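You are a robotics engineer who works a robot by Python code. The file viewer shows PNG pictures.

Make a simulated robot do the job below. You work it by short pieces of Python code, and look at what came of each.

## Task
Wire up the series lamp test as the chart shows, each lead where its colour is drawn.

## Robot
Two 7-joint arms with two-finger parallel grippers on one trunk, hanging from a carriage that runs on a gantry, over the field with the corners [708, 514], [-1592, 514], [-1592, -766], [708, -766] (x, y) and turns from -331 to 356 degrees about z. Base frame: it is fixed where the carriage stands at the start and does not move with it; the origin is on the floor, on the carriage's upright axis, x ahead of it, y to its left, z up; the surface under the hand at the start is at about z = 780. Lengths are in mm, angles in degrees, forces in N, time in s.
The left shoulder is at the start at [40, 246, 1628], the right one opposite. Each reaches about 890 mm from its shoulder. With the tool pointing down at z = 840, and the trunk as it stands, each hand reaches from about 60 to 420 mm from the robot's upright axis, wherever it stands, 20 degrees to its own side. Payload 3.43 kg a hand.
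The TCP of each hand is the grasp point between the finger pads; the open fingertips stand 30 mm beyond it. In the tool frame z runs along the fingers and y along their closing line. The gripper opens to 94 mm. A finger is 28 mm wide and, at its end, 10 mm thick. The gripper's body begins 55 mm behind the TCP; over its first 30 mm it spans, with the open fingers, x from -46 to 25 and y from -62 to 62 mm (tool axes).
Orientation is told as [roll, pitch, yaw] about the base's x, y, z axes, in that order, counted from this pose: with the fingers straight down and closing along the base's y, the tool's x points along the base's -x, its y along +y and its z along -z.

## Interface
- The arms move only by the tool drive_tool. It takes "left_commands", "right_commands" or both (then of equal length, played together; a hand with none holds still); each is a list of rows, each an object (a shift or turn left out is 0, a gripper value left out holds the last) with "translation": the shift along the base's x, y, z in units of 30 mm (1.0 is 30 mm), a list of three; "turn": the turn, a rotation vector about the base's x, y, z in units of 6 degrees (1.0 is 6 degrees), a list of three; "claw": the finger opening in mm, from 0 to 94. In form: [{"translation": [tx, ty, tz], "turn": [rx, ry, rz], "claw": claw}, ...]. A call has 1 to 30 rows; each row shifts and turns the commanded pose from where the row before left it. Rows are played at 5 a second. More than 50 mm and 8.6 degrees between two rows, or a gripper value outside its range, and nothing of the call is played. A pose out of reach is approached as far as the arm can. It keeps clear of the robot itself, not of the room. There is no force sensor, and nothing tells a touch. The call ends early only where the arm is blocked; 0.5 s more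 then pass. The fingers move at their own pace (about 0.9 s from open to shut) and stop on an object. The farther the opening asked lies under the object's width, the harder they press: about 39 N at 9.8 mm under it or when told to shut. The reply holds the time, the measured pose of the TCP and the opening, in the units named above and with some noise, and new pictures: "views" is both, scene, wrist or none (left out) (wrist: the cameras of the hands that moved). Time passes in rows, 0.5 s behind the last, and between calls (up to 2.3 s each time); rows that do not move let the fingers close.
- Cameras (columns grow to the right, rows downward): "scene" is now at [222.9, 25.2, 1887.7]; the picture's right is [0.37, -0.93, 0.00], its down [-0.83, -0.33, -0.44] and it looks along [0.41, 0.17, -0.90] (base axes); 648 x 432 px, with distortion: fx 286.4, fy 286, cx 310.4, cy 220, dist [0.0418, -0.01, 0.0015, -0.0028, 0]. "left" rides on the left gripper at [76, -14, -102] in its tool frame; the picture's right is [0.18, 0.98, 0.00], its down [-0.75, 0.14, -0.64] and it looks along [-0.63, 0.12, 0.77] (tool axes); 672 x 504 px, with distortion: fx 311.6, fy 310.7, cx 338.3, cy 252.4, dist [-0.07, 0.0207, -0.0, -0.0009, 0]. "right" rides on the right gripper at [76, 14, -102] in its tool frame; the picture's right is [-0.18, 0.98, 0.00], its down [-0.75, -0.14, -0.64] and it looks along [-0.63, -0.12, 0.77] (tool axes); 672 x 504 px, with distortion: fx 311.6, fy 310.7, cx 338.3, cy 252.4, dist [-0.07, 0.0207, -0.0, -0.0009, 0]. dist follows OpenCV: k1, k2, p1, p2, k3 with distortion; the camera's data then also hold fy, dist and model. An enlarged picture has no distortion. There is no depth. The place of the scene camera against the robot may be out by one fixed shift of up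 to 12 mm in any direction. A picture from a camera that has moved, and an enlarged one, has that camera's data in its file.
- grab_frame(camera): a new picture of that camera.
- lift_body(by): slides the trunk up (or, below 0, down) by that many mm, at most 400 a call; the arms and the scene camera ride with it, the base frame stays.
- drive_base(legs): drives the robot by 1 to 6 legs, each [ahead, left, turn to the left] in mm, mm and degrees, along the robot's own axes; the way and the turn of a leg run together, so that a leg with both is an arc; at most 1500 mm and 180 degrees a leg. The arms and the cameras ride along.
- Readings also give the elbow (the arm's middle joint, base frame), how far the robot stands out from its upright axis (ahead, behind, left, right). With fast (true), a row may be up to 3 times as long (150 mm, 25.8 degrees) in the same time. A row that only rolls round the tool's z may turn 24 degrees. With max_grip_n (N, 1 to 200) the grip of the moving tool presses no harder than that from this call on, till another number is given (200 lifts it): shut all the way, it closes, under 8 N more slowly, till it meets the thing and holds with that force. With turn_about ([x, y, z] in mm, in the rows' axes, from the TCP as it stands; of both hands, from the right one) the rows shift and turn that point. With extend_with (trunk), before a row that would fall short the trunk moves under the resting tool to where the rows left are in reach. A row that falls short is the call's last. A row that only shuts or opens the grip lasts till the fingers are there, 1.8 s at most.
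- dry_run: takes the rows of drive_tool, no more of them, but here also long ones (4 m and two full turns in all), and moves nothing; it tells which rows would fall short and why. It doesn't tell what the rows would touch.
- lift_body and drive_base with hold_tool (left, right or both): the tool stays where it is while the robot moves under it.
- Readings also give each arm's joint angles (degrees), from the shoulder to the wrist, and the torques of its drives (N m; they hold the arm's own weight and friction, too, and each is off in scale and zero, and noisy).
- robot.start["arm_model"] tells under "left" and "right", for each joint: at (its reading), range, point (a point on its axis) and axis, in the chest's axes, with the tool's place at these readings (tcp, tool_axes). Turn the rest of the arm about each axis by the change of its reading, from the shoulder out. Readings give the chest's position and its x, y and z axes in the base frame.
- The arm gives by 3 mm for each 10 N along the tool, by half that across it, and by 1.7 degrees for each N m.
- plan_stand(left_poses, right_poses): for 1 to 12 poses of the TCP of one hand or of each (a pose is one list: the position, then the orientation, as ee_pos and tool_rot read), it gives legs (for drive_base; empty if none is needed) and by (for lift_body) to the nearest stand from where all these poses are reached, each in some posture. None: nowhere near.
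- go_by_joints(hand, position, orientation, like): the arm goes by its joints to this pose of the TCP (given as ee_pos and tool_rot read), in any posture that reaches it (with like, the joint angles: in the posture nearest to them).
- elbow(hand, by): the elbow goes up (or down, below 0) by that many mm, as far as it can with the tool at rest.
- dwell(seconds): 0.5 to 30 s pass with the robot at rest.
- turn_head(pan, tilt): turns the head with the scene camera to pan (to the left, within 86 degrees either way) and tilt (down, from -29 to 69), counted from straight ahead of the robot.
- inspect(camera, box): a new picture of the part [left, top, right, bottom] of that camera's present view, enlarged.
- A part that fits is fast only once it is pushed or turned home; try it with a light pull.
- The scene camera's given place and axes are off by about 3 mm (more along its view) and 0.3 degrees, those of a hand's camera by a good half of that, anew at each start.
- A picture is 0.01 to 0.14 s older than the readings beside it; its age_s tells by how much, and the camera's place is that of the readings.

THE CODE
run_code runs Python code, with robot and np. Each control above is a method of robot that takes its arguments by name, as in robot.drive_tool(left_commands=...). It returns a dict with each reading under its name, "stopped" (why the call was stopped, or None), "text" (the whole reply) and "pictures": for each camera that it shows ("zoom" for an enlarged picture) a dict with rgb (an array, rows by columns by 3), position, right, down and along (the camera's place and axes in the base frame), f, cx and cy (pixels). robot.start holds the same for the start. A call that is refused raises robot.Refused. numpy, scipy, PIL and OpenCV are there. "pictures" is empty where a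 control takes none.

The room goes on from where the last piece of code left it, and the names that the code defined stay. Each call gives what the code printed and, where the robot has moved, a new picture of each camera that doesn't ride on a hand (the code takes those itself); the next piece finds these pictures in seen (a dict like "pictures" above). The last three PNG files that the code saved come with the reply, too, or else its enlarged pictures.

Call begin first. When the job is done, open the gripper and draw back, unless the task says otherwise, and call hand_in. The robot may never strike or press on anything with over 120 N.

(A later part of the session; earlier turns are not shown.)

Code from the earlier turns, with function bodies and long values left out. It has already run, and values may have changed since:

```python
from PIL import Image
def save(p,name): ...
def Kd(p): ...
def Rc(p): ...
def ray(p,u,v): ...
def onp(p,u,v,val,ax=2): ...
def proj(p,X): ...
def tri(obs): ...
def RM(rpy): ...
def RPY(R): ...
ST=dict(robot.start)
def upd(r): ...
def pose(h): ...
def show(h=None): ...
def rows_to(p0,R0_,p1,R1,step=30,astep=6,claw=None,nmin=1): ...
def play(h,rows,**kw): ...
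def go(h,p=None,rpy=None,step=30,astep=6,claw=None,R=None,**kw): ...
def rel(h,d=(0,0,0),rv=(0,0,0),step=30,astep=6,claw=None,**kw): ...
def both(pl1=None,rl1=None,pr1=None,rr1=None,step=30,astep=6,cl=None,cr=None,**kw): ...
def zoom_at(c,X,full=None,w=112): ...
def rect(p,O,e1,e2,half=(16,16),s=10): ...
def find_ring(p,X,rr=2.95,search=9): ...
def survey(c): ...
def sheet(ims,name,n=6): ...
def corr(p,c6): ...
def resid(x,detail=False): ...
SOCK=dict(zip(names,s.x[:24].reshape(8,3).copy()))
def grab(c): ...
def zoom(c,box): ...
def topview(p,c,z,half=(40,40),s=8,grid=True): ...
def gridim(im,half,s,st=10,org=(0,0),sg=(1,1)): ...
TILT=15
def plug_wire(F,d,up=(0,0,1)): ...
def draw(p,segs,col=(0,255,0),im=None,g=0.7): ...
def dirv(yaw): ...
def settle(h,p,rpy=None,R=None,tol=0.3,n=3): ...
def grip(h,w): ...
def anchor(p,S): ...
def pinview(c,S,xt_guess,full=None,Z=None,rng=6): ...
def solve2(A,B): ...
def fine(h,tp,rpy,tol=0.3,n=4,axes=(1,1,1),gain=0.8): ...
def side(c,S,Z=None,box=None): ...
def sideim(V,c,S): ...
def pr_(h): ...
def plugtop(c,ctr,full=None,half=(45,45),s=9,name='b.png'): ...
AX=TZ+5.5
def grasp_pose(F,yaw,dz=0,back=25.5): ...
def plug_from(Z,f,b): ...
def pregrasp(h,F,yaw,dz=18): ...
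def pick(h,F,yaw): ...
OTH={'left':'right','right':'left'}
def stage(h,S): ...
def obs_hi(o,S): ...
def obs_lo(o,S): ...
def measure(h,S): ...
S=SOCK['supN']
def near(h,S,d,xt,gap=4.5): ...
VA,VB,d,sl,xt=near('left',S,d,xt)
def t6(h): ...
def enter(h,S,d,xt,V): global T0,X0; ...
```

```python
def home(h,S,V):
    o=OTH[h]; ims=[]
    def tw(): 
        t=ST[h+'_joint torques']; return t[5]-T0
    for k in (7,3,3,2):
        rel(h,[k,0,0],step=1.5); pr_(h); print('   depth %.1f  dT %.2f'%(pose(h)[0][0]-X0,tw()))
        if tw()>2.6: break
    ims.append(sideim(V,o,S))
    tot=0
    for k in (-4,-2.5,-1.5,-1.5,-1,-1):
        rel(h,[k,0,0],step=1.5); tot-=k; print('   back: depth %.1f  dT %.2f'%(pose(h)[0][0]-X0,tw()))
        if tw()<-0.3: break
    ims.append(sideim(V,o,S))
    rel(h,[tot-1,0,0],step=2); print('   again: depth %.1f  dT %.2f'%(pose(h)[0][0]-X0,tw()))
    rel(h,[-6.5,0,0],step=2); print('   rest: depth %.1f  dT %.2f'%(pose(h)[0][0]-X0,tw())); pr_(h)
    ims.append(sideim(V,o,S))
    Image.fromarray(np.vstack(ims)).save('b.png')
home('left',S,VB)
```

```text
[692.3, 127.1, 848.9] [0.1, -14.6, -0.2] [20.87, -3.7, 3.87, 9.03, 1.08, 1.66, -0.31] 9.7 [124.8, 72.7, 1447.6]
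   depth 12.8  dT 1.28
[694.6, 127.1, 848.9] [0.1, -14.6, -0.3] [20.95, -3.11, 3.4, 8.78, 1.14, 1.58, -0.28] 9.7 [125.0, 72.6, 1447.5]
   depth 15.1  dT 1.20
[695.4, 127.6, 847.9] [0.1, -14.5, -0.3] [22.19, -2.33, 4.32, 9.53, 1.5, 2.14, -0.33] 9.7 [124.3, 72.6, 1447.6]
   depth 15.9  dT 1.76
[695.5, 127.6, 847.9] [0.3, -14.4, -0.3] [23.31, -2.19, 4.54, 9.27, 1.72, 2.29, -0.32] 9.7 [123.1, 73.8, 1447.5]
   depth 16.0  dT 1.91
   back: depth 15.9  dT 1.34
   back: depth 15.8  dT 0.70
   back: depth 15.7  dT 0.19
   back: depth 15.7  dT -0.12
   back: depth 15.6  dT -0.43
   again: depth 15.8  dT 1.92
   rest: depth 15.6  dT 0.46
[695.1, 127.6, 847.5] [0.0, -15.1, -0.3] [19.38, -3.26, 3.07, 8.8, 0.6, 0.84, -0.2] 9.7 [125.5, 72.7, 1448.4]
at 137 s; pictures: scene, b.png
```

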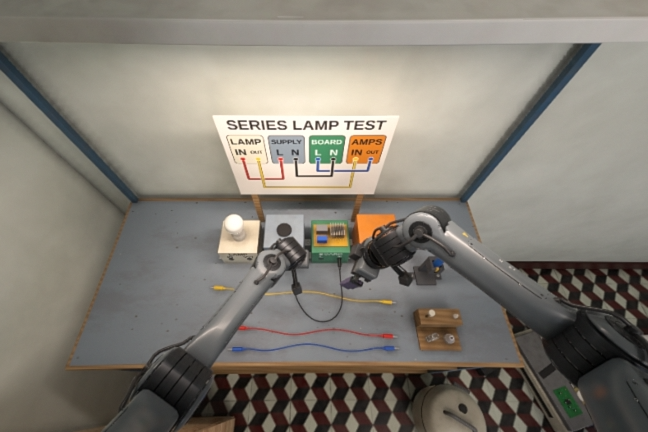

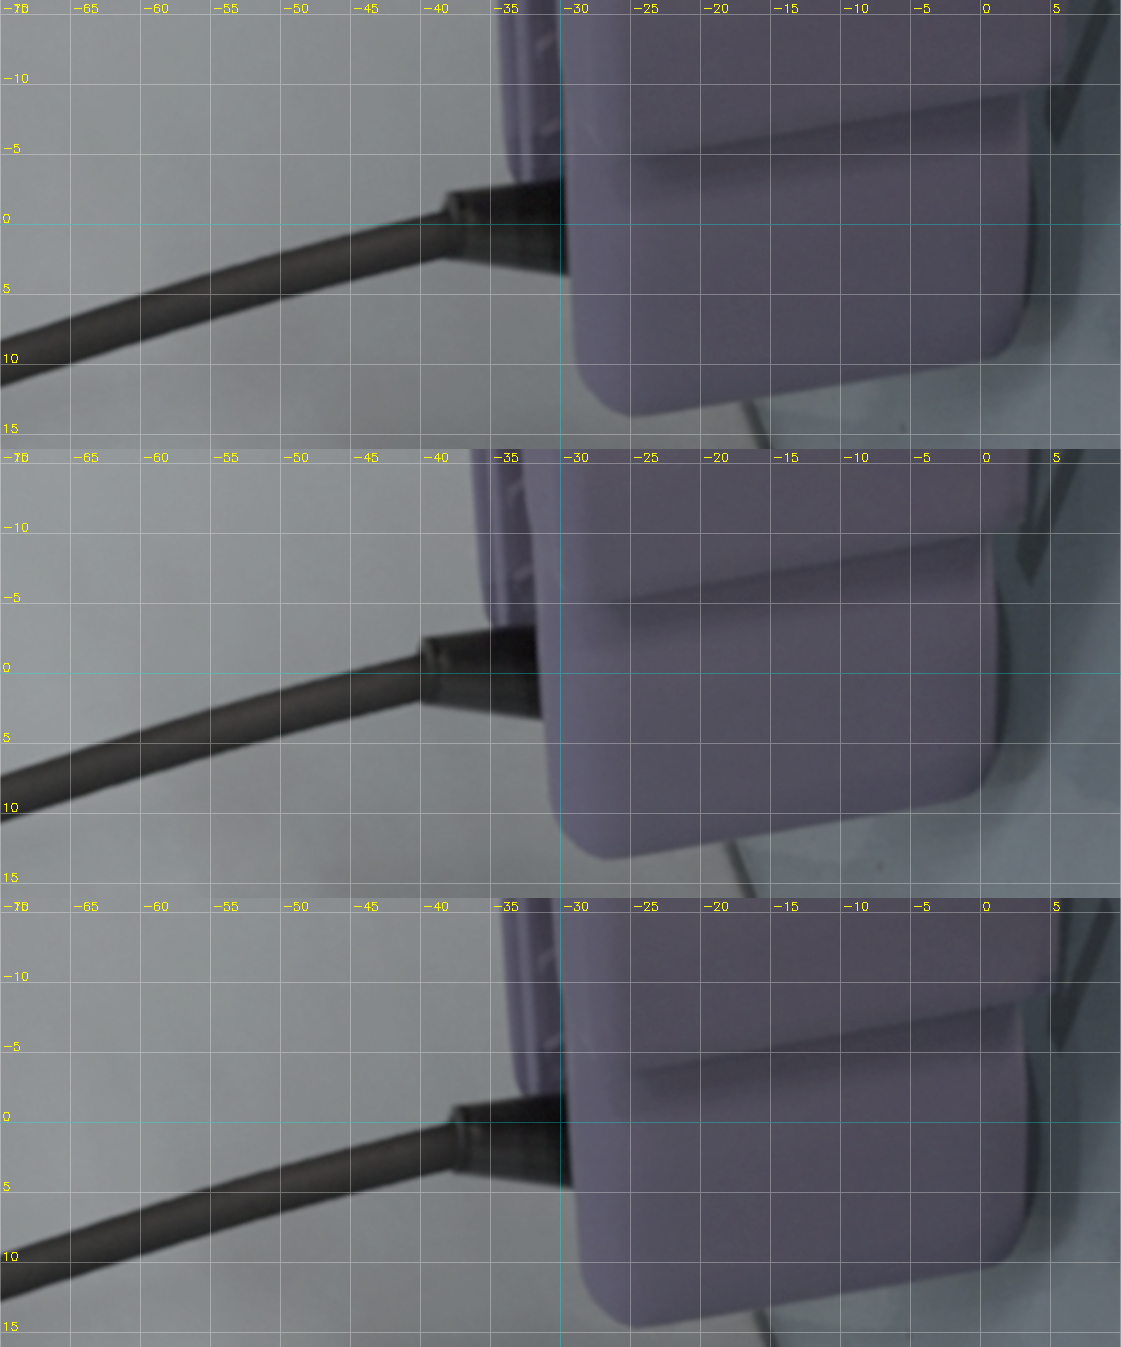

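```python
def release(h,S,V,name='c.png'):
    rel(h,[-1,0,0]); grip(h,28)
    rel(h,[-8,0,30],step=10); rel(h,[-40,0,50],step=25)
    Image.fromarray(sideim(V,OTH[h],S)).save(name)
release('left',S,VB)
go('right',[600,-120,950],[0,-15,0]); upd(robot.elbow(hand='right',by=-150))
pl,Rl=pose('left')
print(robot.dry_run(left_commands=rows_to(pl,Rl,[630,365,875],RM([0,-15,85]),step=100,astep=10))['text'])
go('left',[615,300,920],[0,-15,45]); go('left',[630,365,875],[0,-15,85]); show()
L8=grab('left'); save(L8,'a.png')
Z=zoom_at('left',[635,372,AX],L8,150); Image.fromarray(draw(Z,[])).save('b.png')
```

```text
every row is in reach
left [630.5, 365.3, 874.7] [0.2, -14.5, 85.3] open 27.6 q [14.1, 10.1, -16.3, 71.7, 11.5, -85.0, 87.3] elbow [273.9, 369.4, 1125.6]
right [599.0, -120.5, 951.2] [0.1, -15.4, 0.2] open 93.5 q [5.8, 8.4, -6.3, 95.3, -55.6, -81.1, 62.7] elbow [229.5, -220.8, 1117.3]
at 149 s; pictures: scene, c.png, a.png, b.png
```

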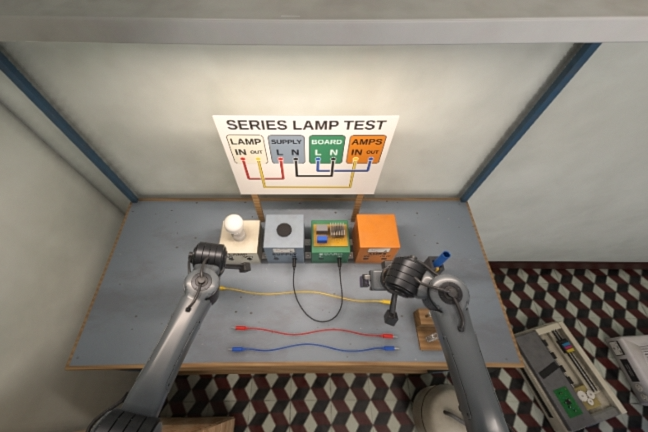

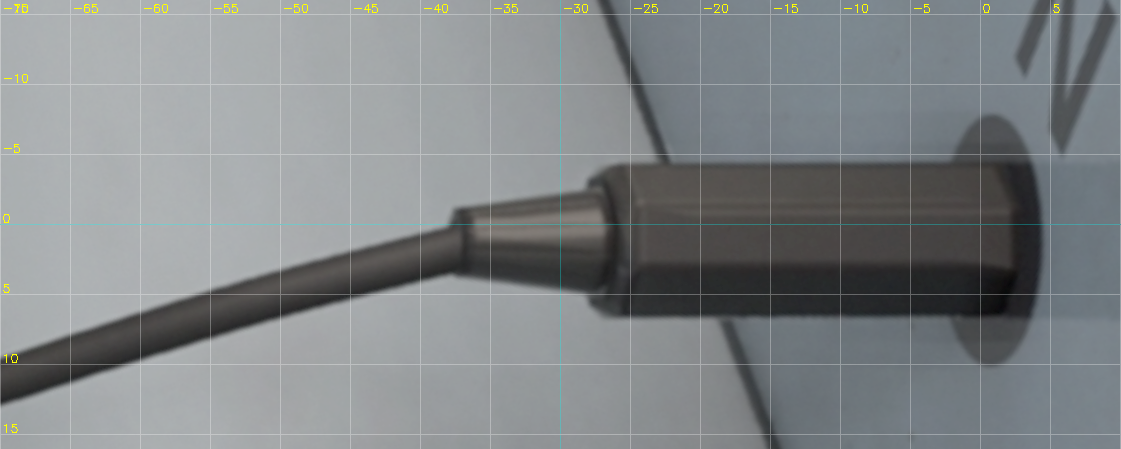

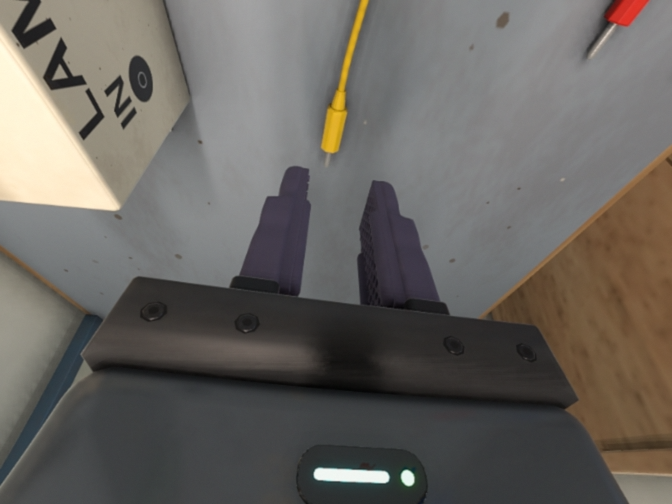

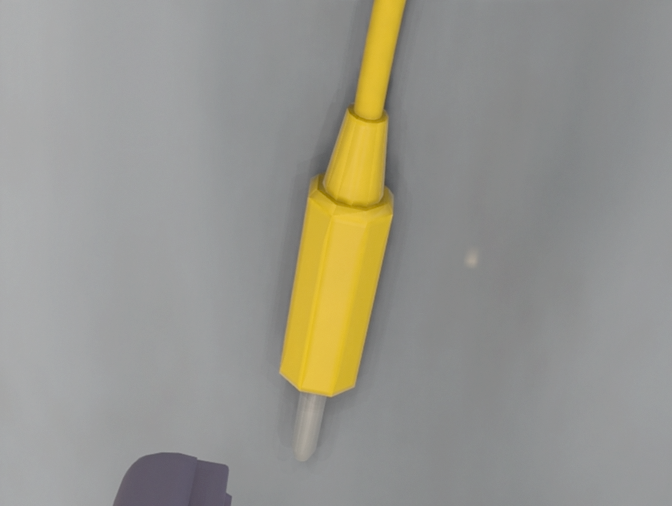

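```python
def grasp_pose(F,yaw,dz=0,back=26):
    p=np.array([F[0],F[1],812.8+dz])-back*dirv(yaw); return p,[0,-TILT,yaw]
F,yaw=plug_from(Z,(316,394),(350,222))
Z=pregrasp('left',F,yaw)
```

```text
F [636.12 390.13 789.7 ] len 27.26328211311282 yaw 85.20741432611565
left [633.7, 363.6, 831.9] [-0.1, -15.4, 84.8] open 26.0 q [16.8, 8.9, -17.6, 61.0, 8.2, -76.8, 91.3] elbow [291.1, 362.0, 1133.9]
[633.95 364.22 830.8 ] [0, -15, 85.20741432611565]
at 150 s; pictures: scene, a.png, b.png
```

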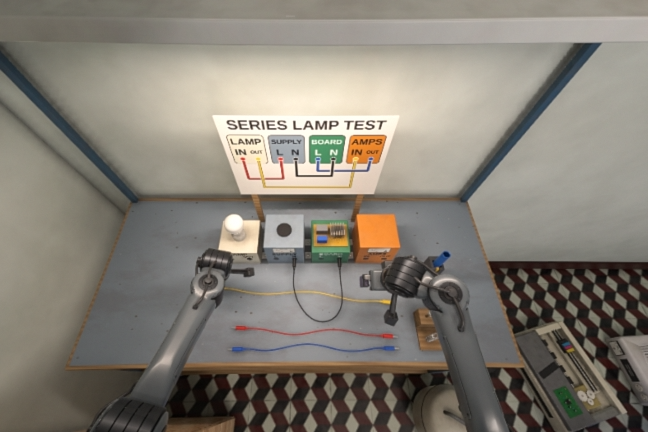

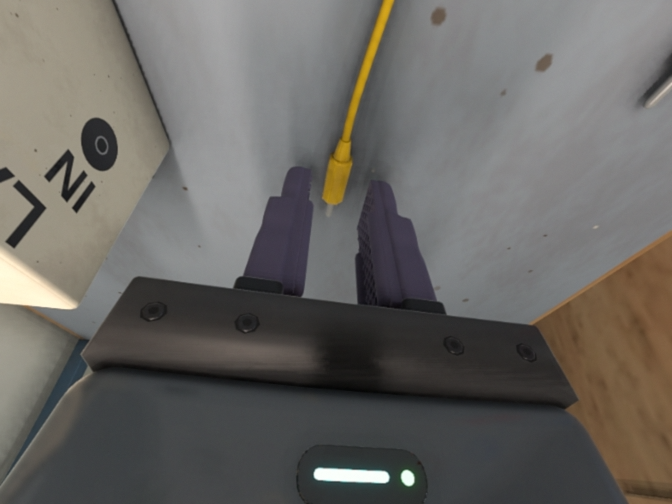

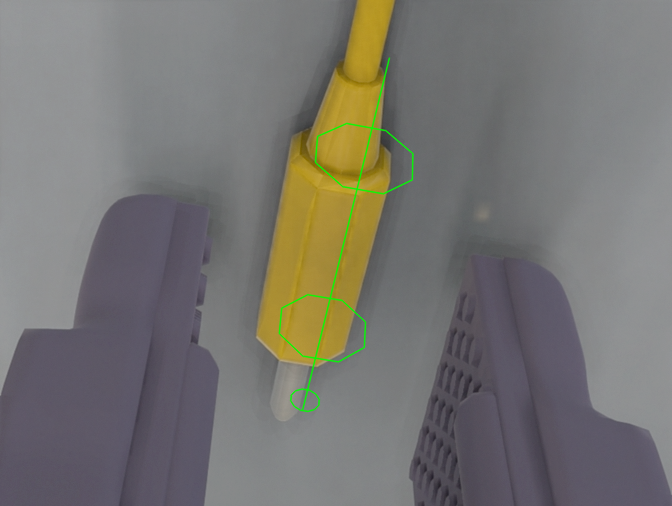

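```python
F,yaw=plug_from(Z,(296,364),(336,194))
pick('left',F,yaw)
```

```text
F [639.05 391.56 789.7 ] len 27.46632894015599 yaw 85.07522854689184
[637.0, 367.4, 813.0] [-0.1, -14.7, 85.3] [15.46, 0.95, 2.5, 7.2, 0.09, 0.72, -0.26] 26.3 [123.9, 72.5, 1448.0]
[636.82 365.65 812.8 ]
[638.5, 366.4, 813.1] [-0.1, -14.7, 85.3] [14.48, 1.55, 2.46, 7.33, 0.27, 0.3, -0.27] 9.8 [124.1, 72.5, 1447.9]
[637.0, 365.7, 850.6] [-0.1, -14.7, 85.3] [15.09, 1.94, 3.0, 8.39, 0.32, 0.15, -0.27] 9.8 [124.0, 72.5, 1447.9]
at 153 s; pictures: scene, b.png
```

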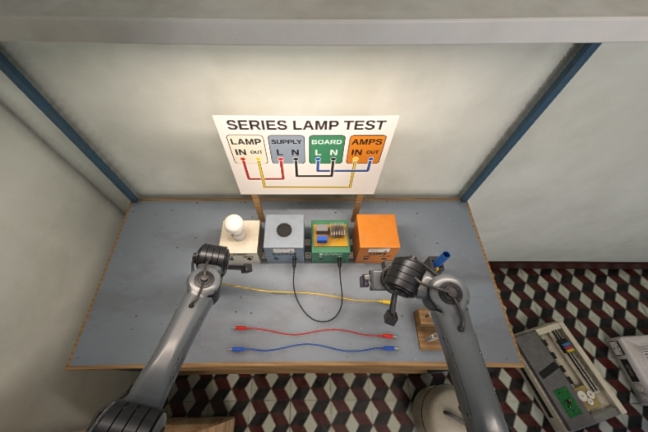

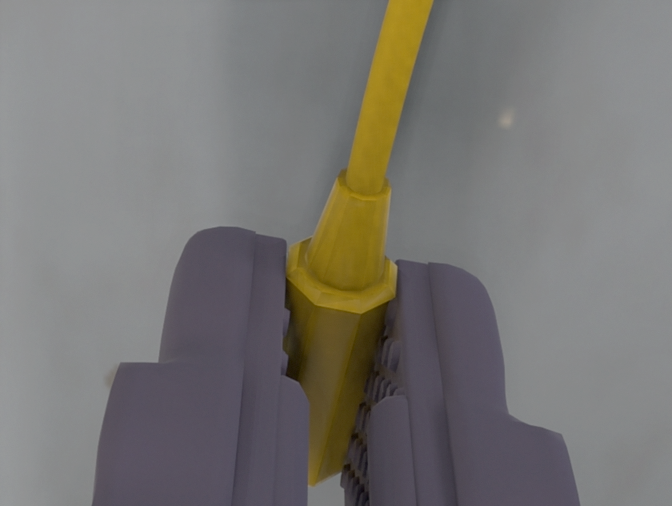

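```python
S=SOCK['lampOUT']
go('left',[625,320,870],[0,-15,45],step=15,astep=5)
stage('left',S)
go('right',[600,0,980],[0,-18,30])
VA,VB,d,sl,xt=measure('left',S)
```

```text
left [660.0, 275.4, 848.8] [-0.1, -15.2, 0.1] open 9.9 q [17.3, 13.9, -23.1, 67.3, -28.6, -60.5, 48.7] elbow [293.0, 387.8, 1139.8]
view right ring 0.56 shift [ 0.  -1.3  0.7] e2 [ 0.   -0.68 -0.74]: tip x -23.6 off 0.21 slope 0.0 deg
left [660.2, 275.4, 849.0] [-0.1, -15.3, 0.0] open 9.8 q [17.3, 13.9, -23.1, 67.3, -28.6, -60.5, 48.7] elbow [293.0, 387.8, 1139.8]
right [631.2, 104.0, 984.4] [0.3, -18.0, 65.9] open 93.5 q [27.9, -5.5, -20.8, 69.4, -72.7, -71.4, 29.4] elbow [348.7, -130.5, 1161.8]
view right ring 0.79 shift [ 0.  -2.   0.1] e2 [ 0.   -0.28 -0.96]: tip x -23.3 off 0.12 slope -0.1 deg
left [660.3, 275.5, 849.1] [-0.1, -15.3, 0.0] open 9.8 q [17.3, 13.9, -23.1, 67.3, -28.6, -60.5, 48.7] elbow [293.0, 387.8, 1139.8]
right [628.2, 128.6, 875.9] [-0.5, -45.0, 65.4] open 93.5 q [18.6, 2.6, -31.5, 60.7, -37.3, -26.5, 0.6] elbow [300.1, -171.6, 1134.4]
offset y,z [-0.26 -0.05] slopes [-0.24  0.22] tip x -23.572899797511127 [0.12 0.12]
at 165 s; pictures: scene, a.png, b.png
```

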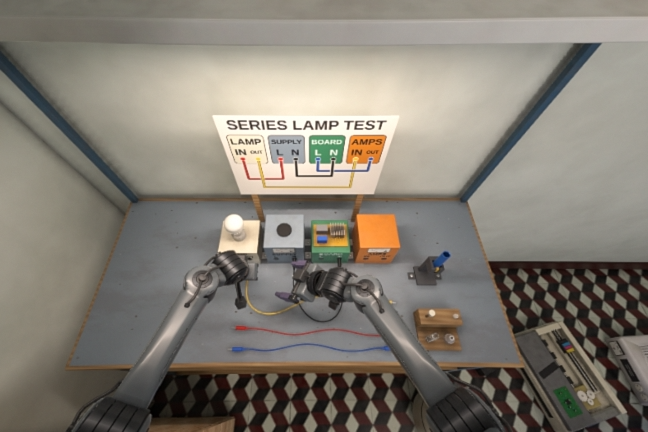

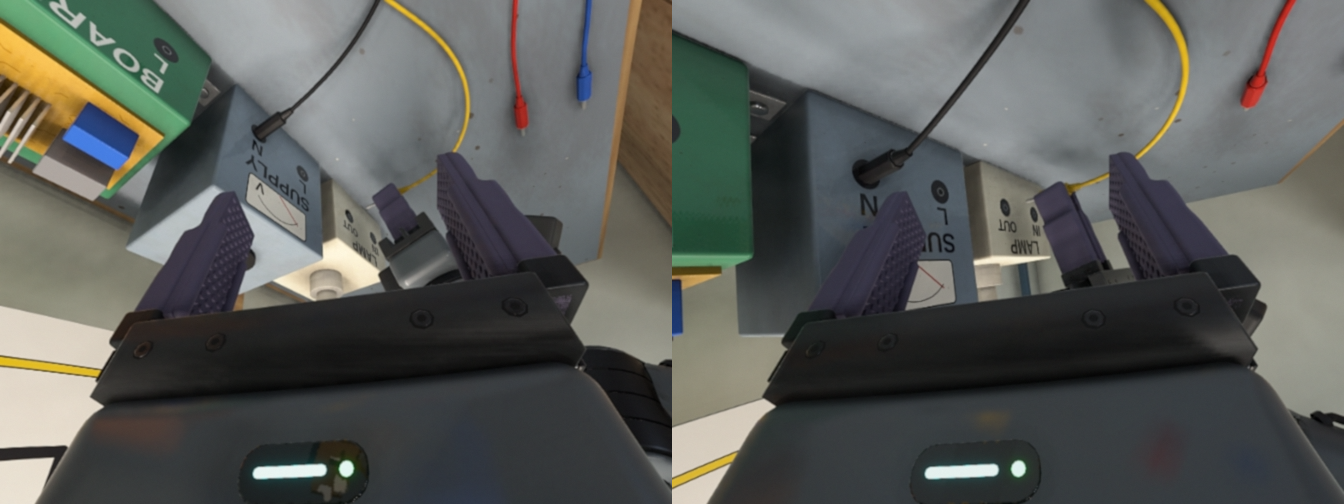

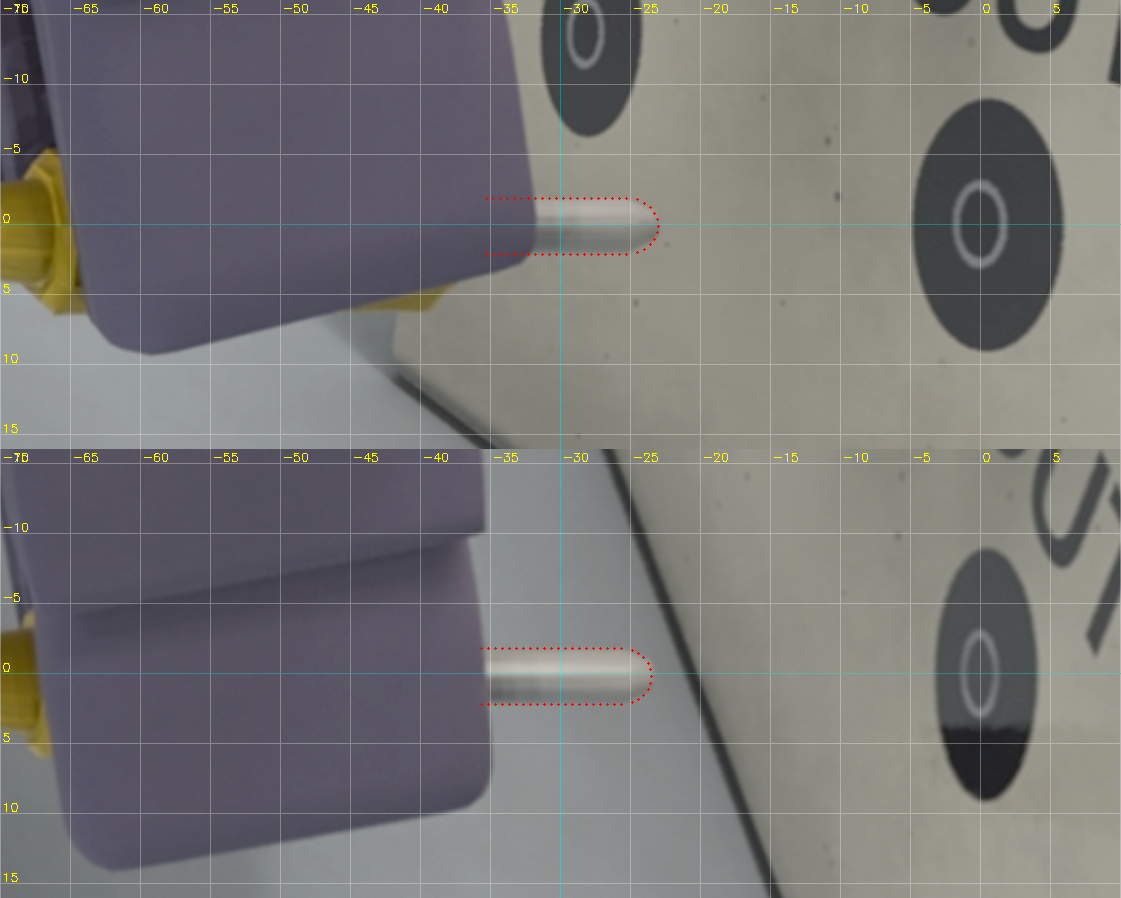

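```python
VA,VB,d,sl,xt=near('left',S,d,xt)
```

```text
[679.8, 275.5, 848.1] [-0.1, -15.3, 0.0] [15.74, 1.97, 3.68, 8.19, 0.19, 0.47, -0.2] 9.8 [124.0, 72.5, 1448.0]
view right ring 0.62 shift [ 0.  -2.   0.2] e2 [ 0.   -0.28 -0.96]: tip x -3.3 off 0.09 slope 0.8 deg
view right ring 0.49 shift [ 0.  -4.9  4.5] e2 [ 0.   -0.67 -0.74]: tip x -3.2 off 0.08 slope -1.2 deg
offset y,z [-0.02 -0.09] slopes [ 3.78 -1.87] tip x -3.2584372495322214 [0.07 0.07]
at 169 s; pictures: scene, b.png
```

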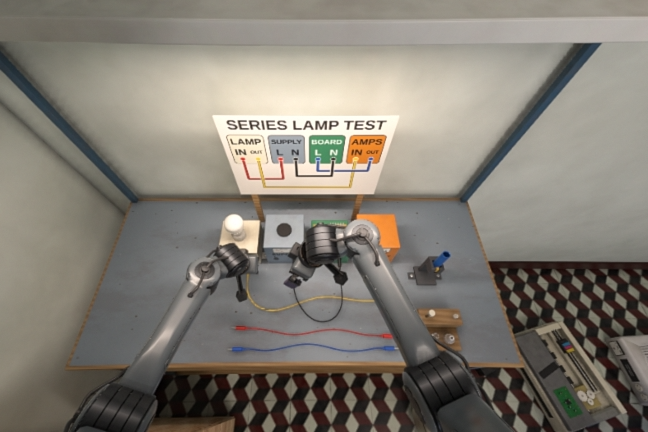

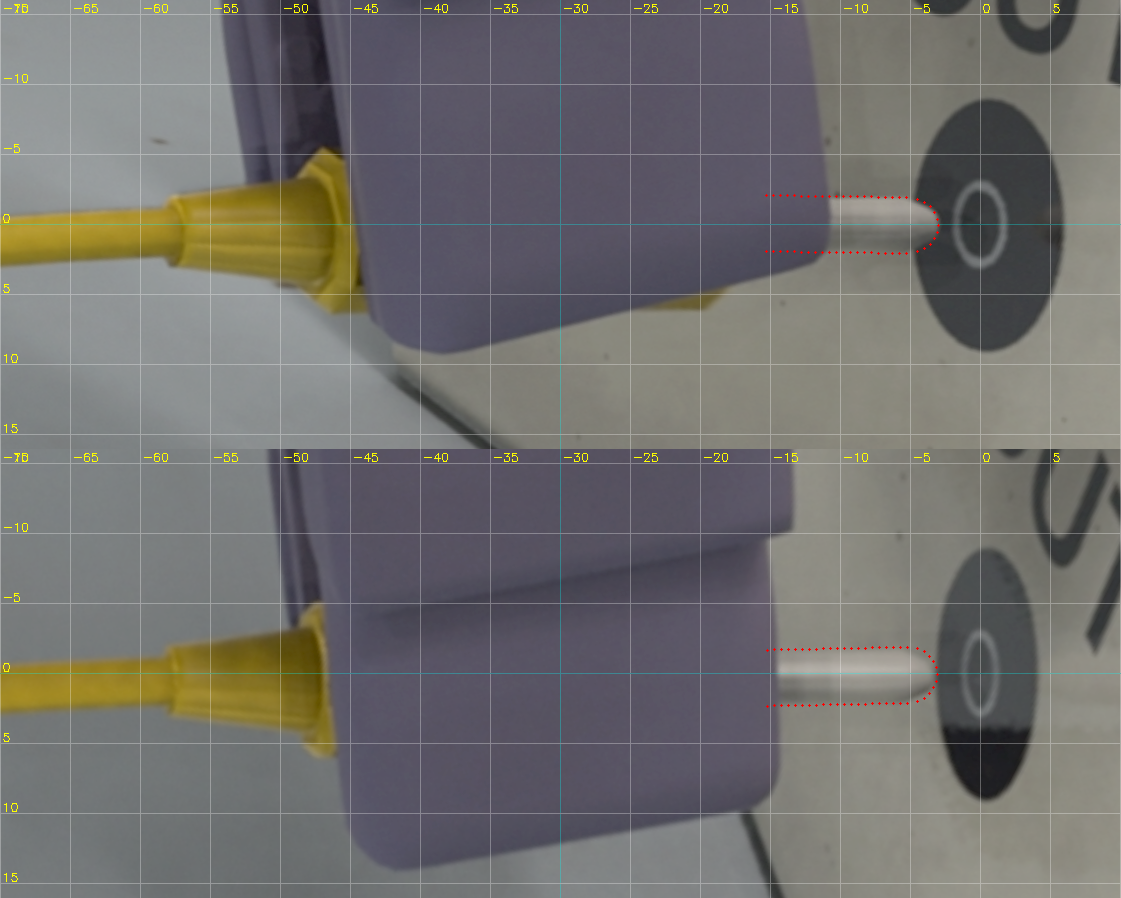

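```python
enter('left',S,d,xt,VB)
if t6('left')-T0<1.0:
    for k in (5,3):
        rel('left',[k,0,0],step=1.2); pr_('left'); print('   depth %.1f  dT %.2f'%(pose('left')[0][0]-X0,t6('left')-T0))
    Image.fromarray(sideim(VB,'right',S)).save('c.png')
```

```text
[682.5, 274.5, 848.1] [-0.1, -15.3, 0.0] [16.85, 1.05, 3.87, 8.2, 0.21, 0.36, -0.26] 9.8 [124.0, 72.5, 1448.0]
[687.8, 276.1, 848.5] [0.0, -15.3, 0.0] [17.23, 0.67, 3.97, 8.54, 0.27, 0.39, -0.26] 9.8 [124.0, 72.5, 1448.0]
   depth 4.8  dT -0.04
[689.5, 275.4, 848.9] [0.0, -15.3, 0.0] [18.31, 0.93, 3.9, 8.15, 0.49, 0.89, -0.27] 9.8 [123.8, 72.5, 1448.0]
   depth 6.5  dT 0.46
[693.6, 275.9, 848.1] [0.0, -15.2, 0.0] [19.14, 0.9, 4.6, 8.77, 0.73, 1.08, -0.3] 9.8 [124.2, 72.4, 1447.5]
   depth 10.6  dT 0.65
[695.7, 275.6, 849.7] [0.0, -14.8, 0.0] [20.32, 0.89, 5.09, 8.99, 1.17, 1.47, -0.25] 9.8 [123.8, 72.5, 1447.5]
   depth 12.7  dT 1.04
at 175 s; pictures: scene, b.png, c.png
```

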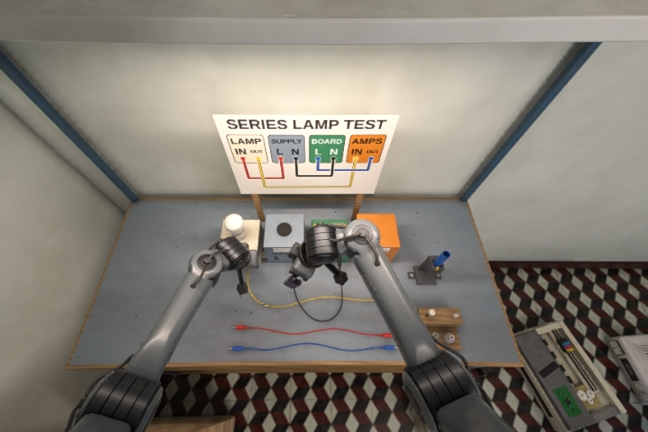

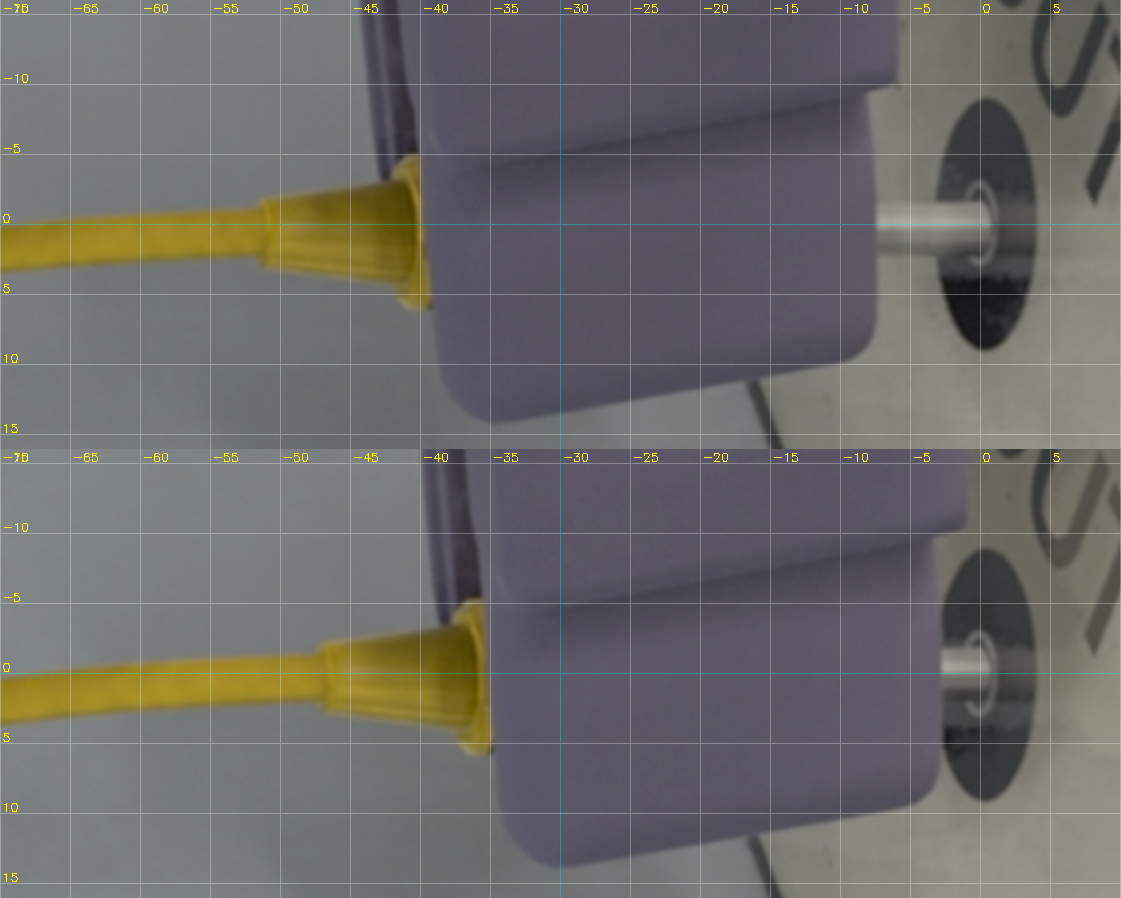

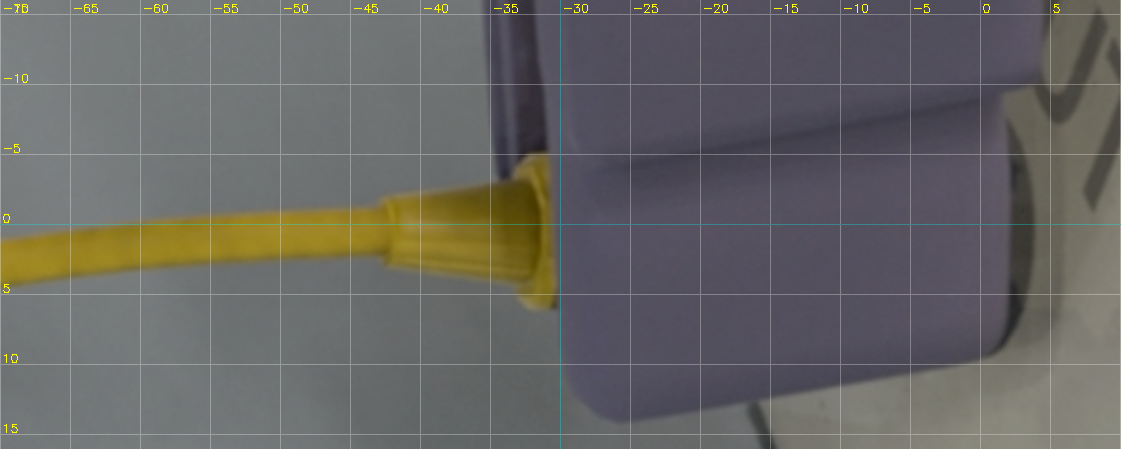

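```python
rel('left',[-4,0,0],step=1.5); pr_('left')
grip('left',18); pr_('left'); i1=sideim(VB,'right',S)
rel('left',[-5.5,0,-0.5],step=1.5); pr_('left')
grip('left',0); pr_('left'); i2=sideim(VB,'right',S)
Image.fromarray(np.vstack([i1,i2])).save('c.png')
```

```text
[695.6, 275.6, 849.6] [0.1, -15.1, 0.1] [18.23, 1.55, 3.86, 8.78, 0.41, 1.03, -0.26] 9.8 [124.6, 72.4, 1447.3]
[696.4, 274.9, 849.0] [0.1, -15.1, 0.1] [16.71, 1.56, 3.52, 8.94, 0.18, 0.46, -0.22] 17.9 [125.4, 71.9, 1448.4]
[689.8, 275.1, 848.0] [0.1, -15.1, 0.1] [17.11, 1.12, 3.78, 7.82, 0.33, 0.49, -0.31] 17.9 [125.4, 71.9, 1448.4]
[689.8, 275.3, 847.9] [0.1, -15.1, 0.1] [16.96, 0.8, 3.52, 8.41, 0.19, 0.46, -0.27] 9.7 [125.4, 71.9, 1448.4]
at 179 s; pictures: scene, c.png
```

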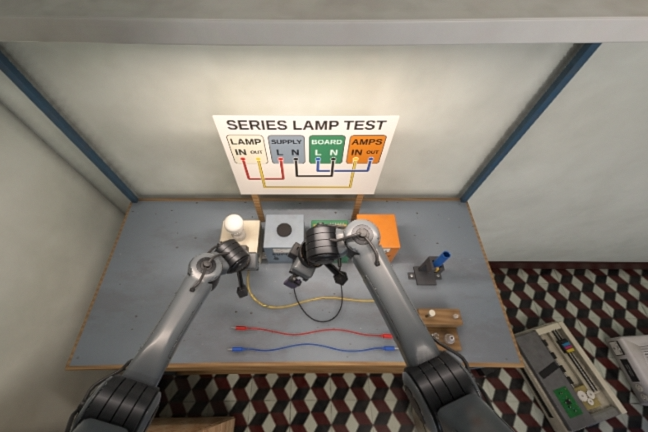

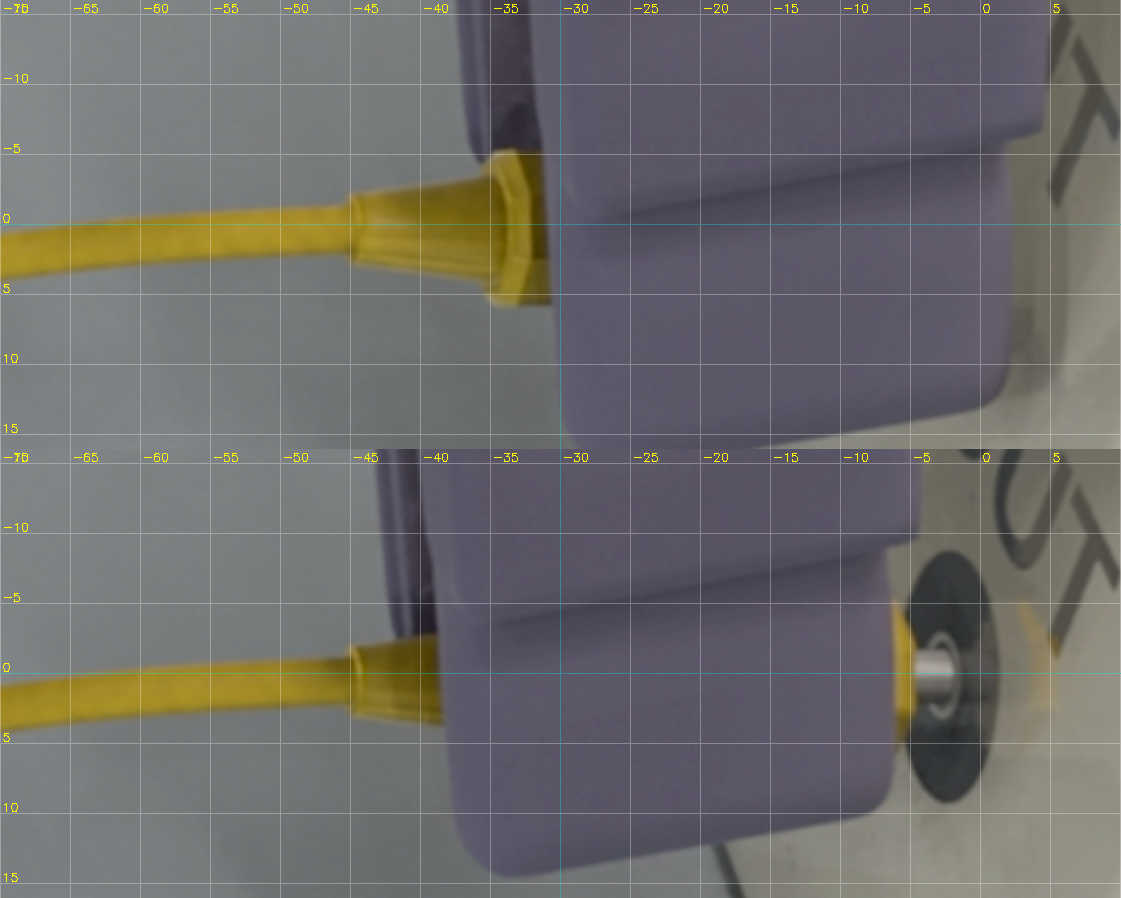

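```python
def home(h,S,V,steps=(7,3,3,2)):
    o=OTH[h]; ims=[]
    def tw(): 
        t=ST[h+'_joint torques']; return t[5]-T0
    for k in steps:
        rel(h,[k,0,0],step=1.5); print('   depth %.1f  dT %.2f'%(pose(h)[0][0]-X0,tw()))
        if tw()>2.6: break
    pr_(h); ims.append(sideim(V,o,S))
    tot=0
    for k in (-4,-2.5,-1.5,-1.5,-1,-1):
        rel(h,[k,0,0],step=1.5); tot-=k; print('   back: depth %.1f  dT %.2f'%(pose(h)[0][0]-X0,tw()))
        if tw()<-0.3: break
    ims.append(sideim(V,o,S))
    rel(h,[tot-1,0,0],step=2); print('   again: depth %.1f  dT %.2f'%(pose(h)[0][0]-X0,tw()))
    rel(h,[-6.5,0,0],step=2); print('   rest: depth %.1f  dT %.2f'%(pose(h)[0][0]-X0,tw())); pr_(h)
    Image.fromarray(np.vstack(ims)).save('b.png')
X0=pose('left')[0][0]-12.7; T0=0.45
home('left',S,VB,(4,3,3,2))
release('left',S,VB)
```

```text
depth 12.8  dT 0.82
   depth 15.5  dT 1.02
   depth 17.6  dT 1.27
   depth 17.7  dT 1.58
[694.8, 275.9, 848.9] [0.1, -14.7, -0.1] [21.85, 1.96, 5.66, 8.59, 1.79, 2.03, -0.29] 9.6 [123.8, 71.8, 1448.1]
   back: depth 17.6  dT 1.16
   back: depth 17.5  dT 0.48
   back: depth 17.4  dT 0.14
   back: depth 17.3  dT -0.31
   again: depth 17.6  dT 1.34
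   rest: depth 17.5  dT 0.09
[694.6, 275.9, 848.7] [0.0, -15.0, -0.1] [16.81, 1.86, 3.48, 8.83, 0.3, 0.54, -0.17] 9.6 [125.5, 72.5, 1446.6]
at 189 s; pictures: scene, b.png, c.png
```

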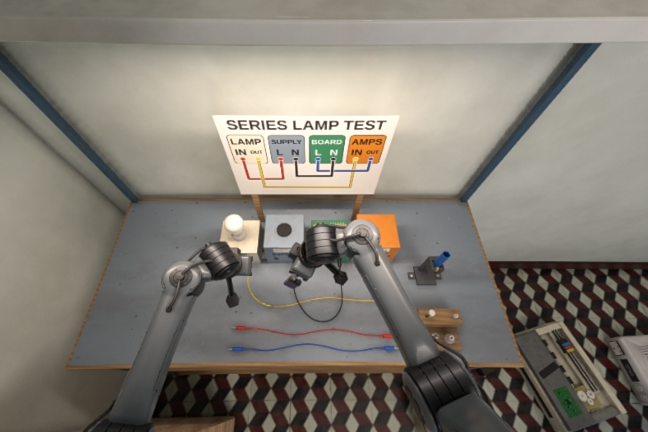

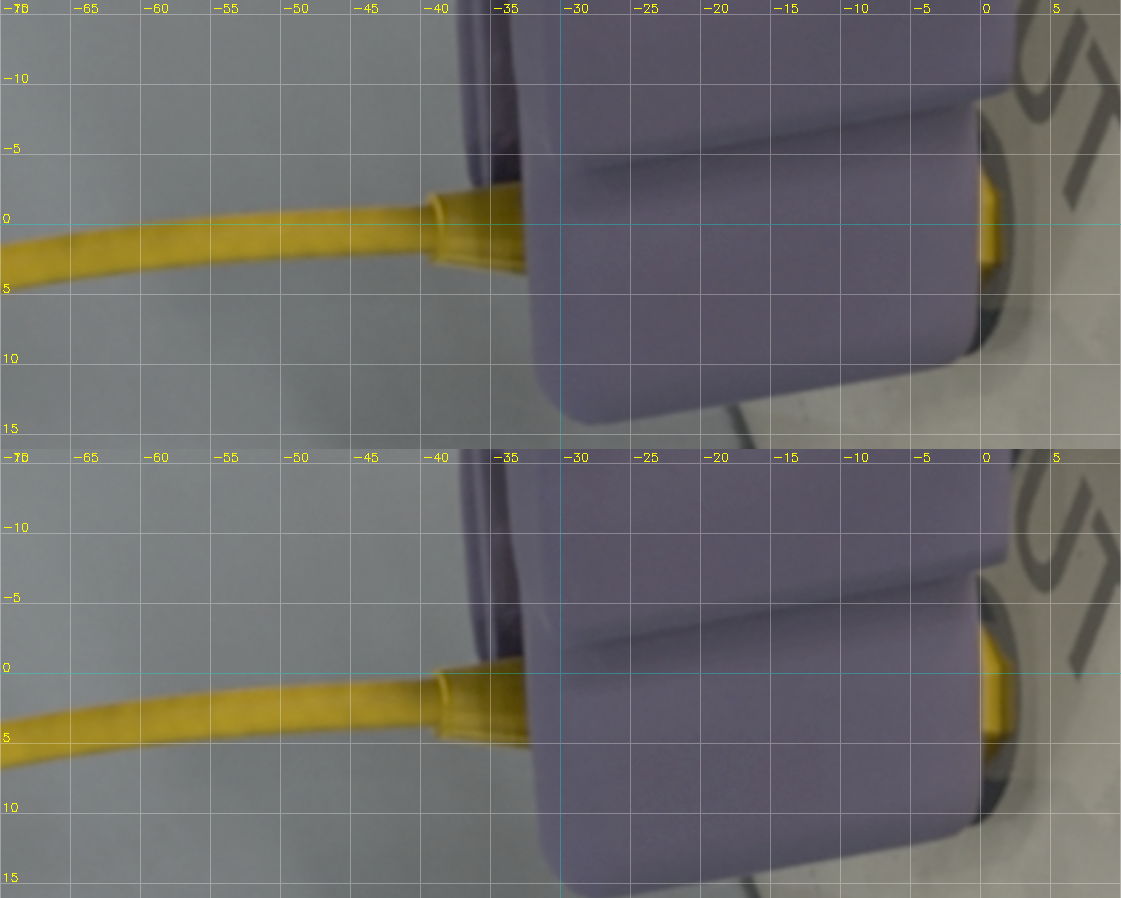

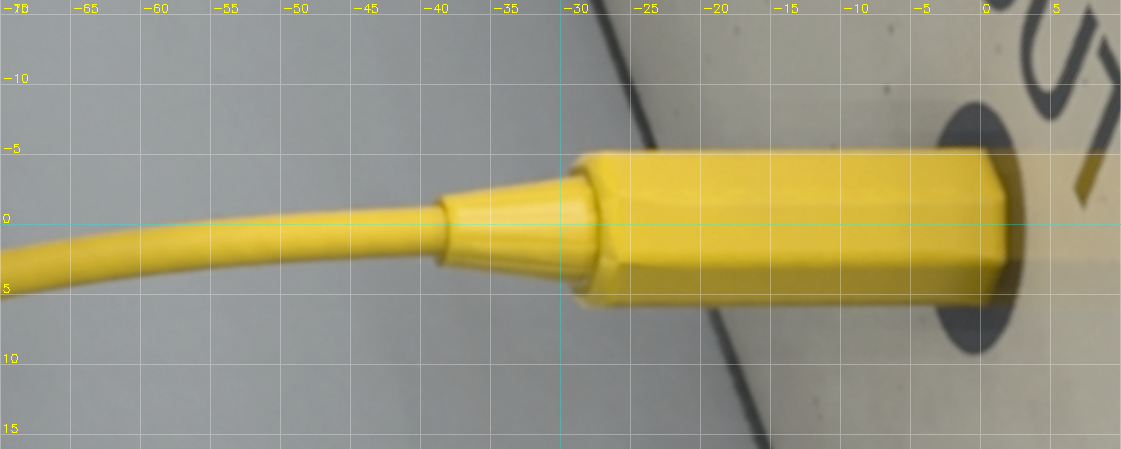

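```python
go('left',[600,300,950],[0,-15,0],claw=94)
go('right',[600,-100,950],[0,-15,0]); show('right')
Sc=zoom('scene',[200,220,420,366]); save(Sc,'c.png')
go('right',[590,-160,900],[0,-15,-95],claw=28); go('right',[590,-160,875],[0,-15,-95]); show('right')
L8=grab('right'); save(L8,'a.png')
Z=zoom_at('right',[590,-175,AX],L8,150); Image.fromarray(draw(Z,[])).save('b.png')
```

```text
right [600.8, -100.9, 951.1] [0.3, -14.9, -0.2] open 93.5 q [6.1, 7.5, -8.8, 95.2, -51.7, -82.1, 61.6] elbow [229.1, -215.2, 1113.5]
right [587.5, -159.8, 875.9] [0.1, -14.9, -94.9] open 27.8 q [10.5, 10.4, -22.8, 78.7, 1.4, -91.1, 113.8] elbow [252.8, -224.1, 1122.1]
at 198 s; pictures: scene, c.png, a.png, b.png
```

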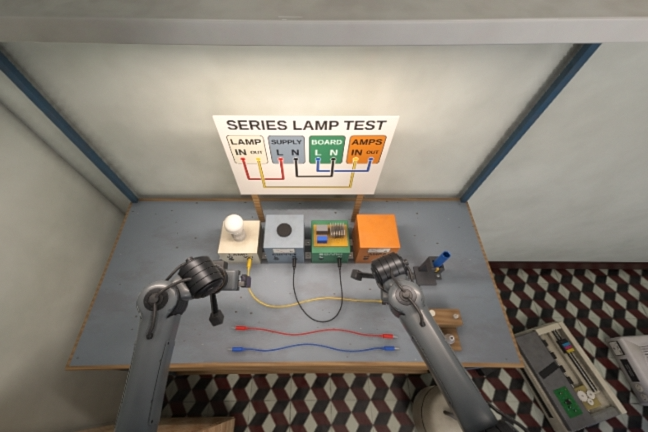

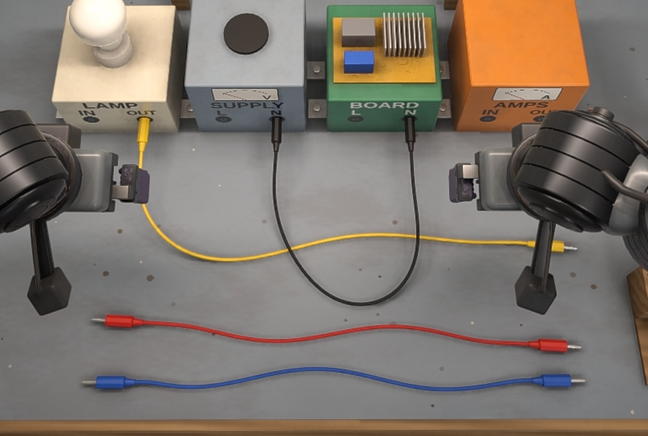

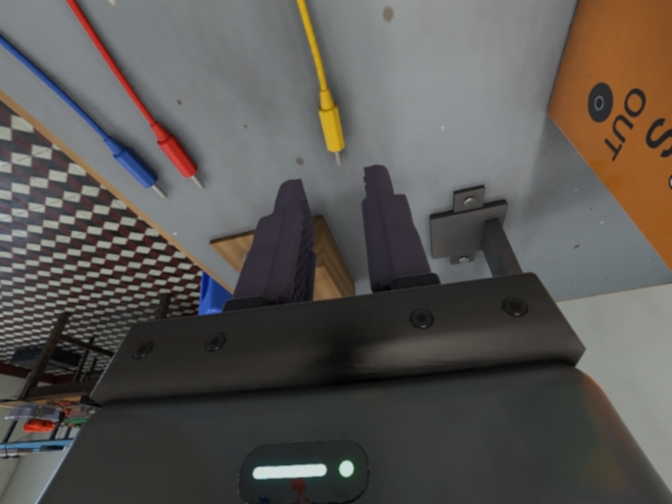

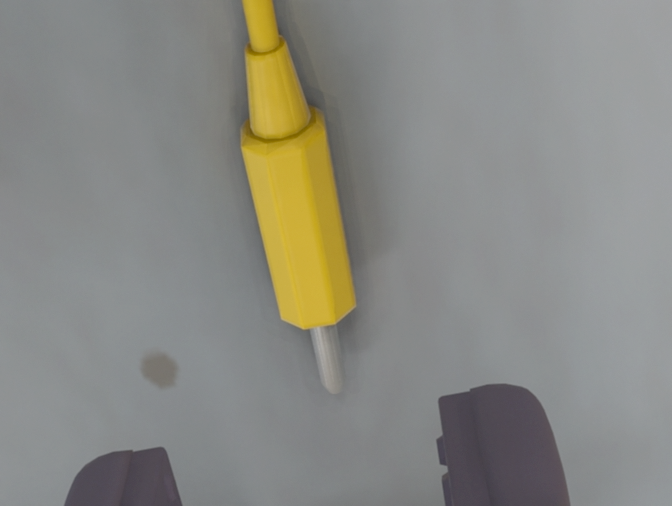

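```python
def grasp_pose(F,yaw,dz=0,back=26.5):
    p=np.array([F[0],F[1],812.8+dz])-back*dirv(yaw); return p,[0,-TILT,yaw]
F,yaw=plug_from(Z,(320,327),(287,153))
Z=pregrasp('right',F,yaw,12)
```

```text
F [ 585.41 -180.88  789.7 ] len 26.824867347838346 yaw -97.1492886591879
right [588.7, -154.0, 826.3] [-0.2, -15.1, -96.8] open 25.7 q [13.1, 8.1, -24.7, 66.8, 3.6, -83.1, 115.2] elbow [271.3, -208.7, 1126.8]
[ 588.7  -154.58  824.8 ] [0, -15, -97.1492886591879]
at 199 s; pictures: scene, a.png, b.png
```

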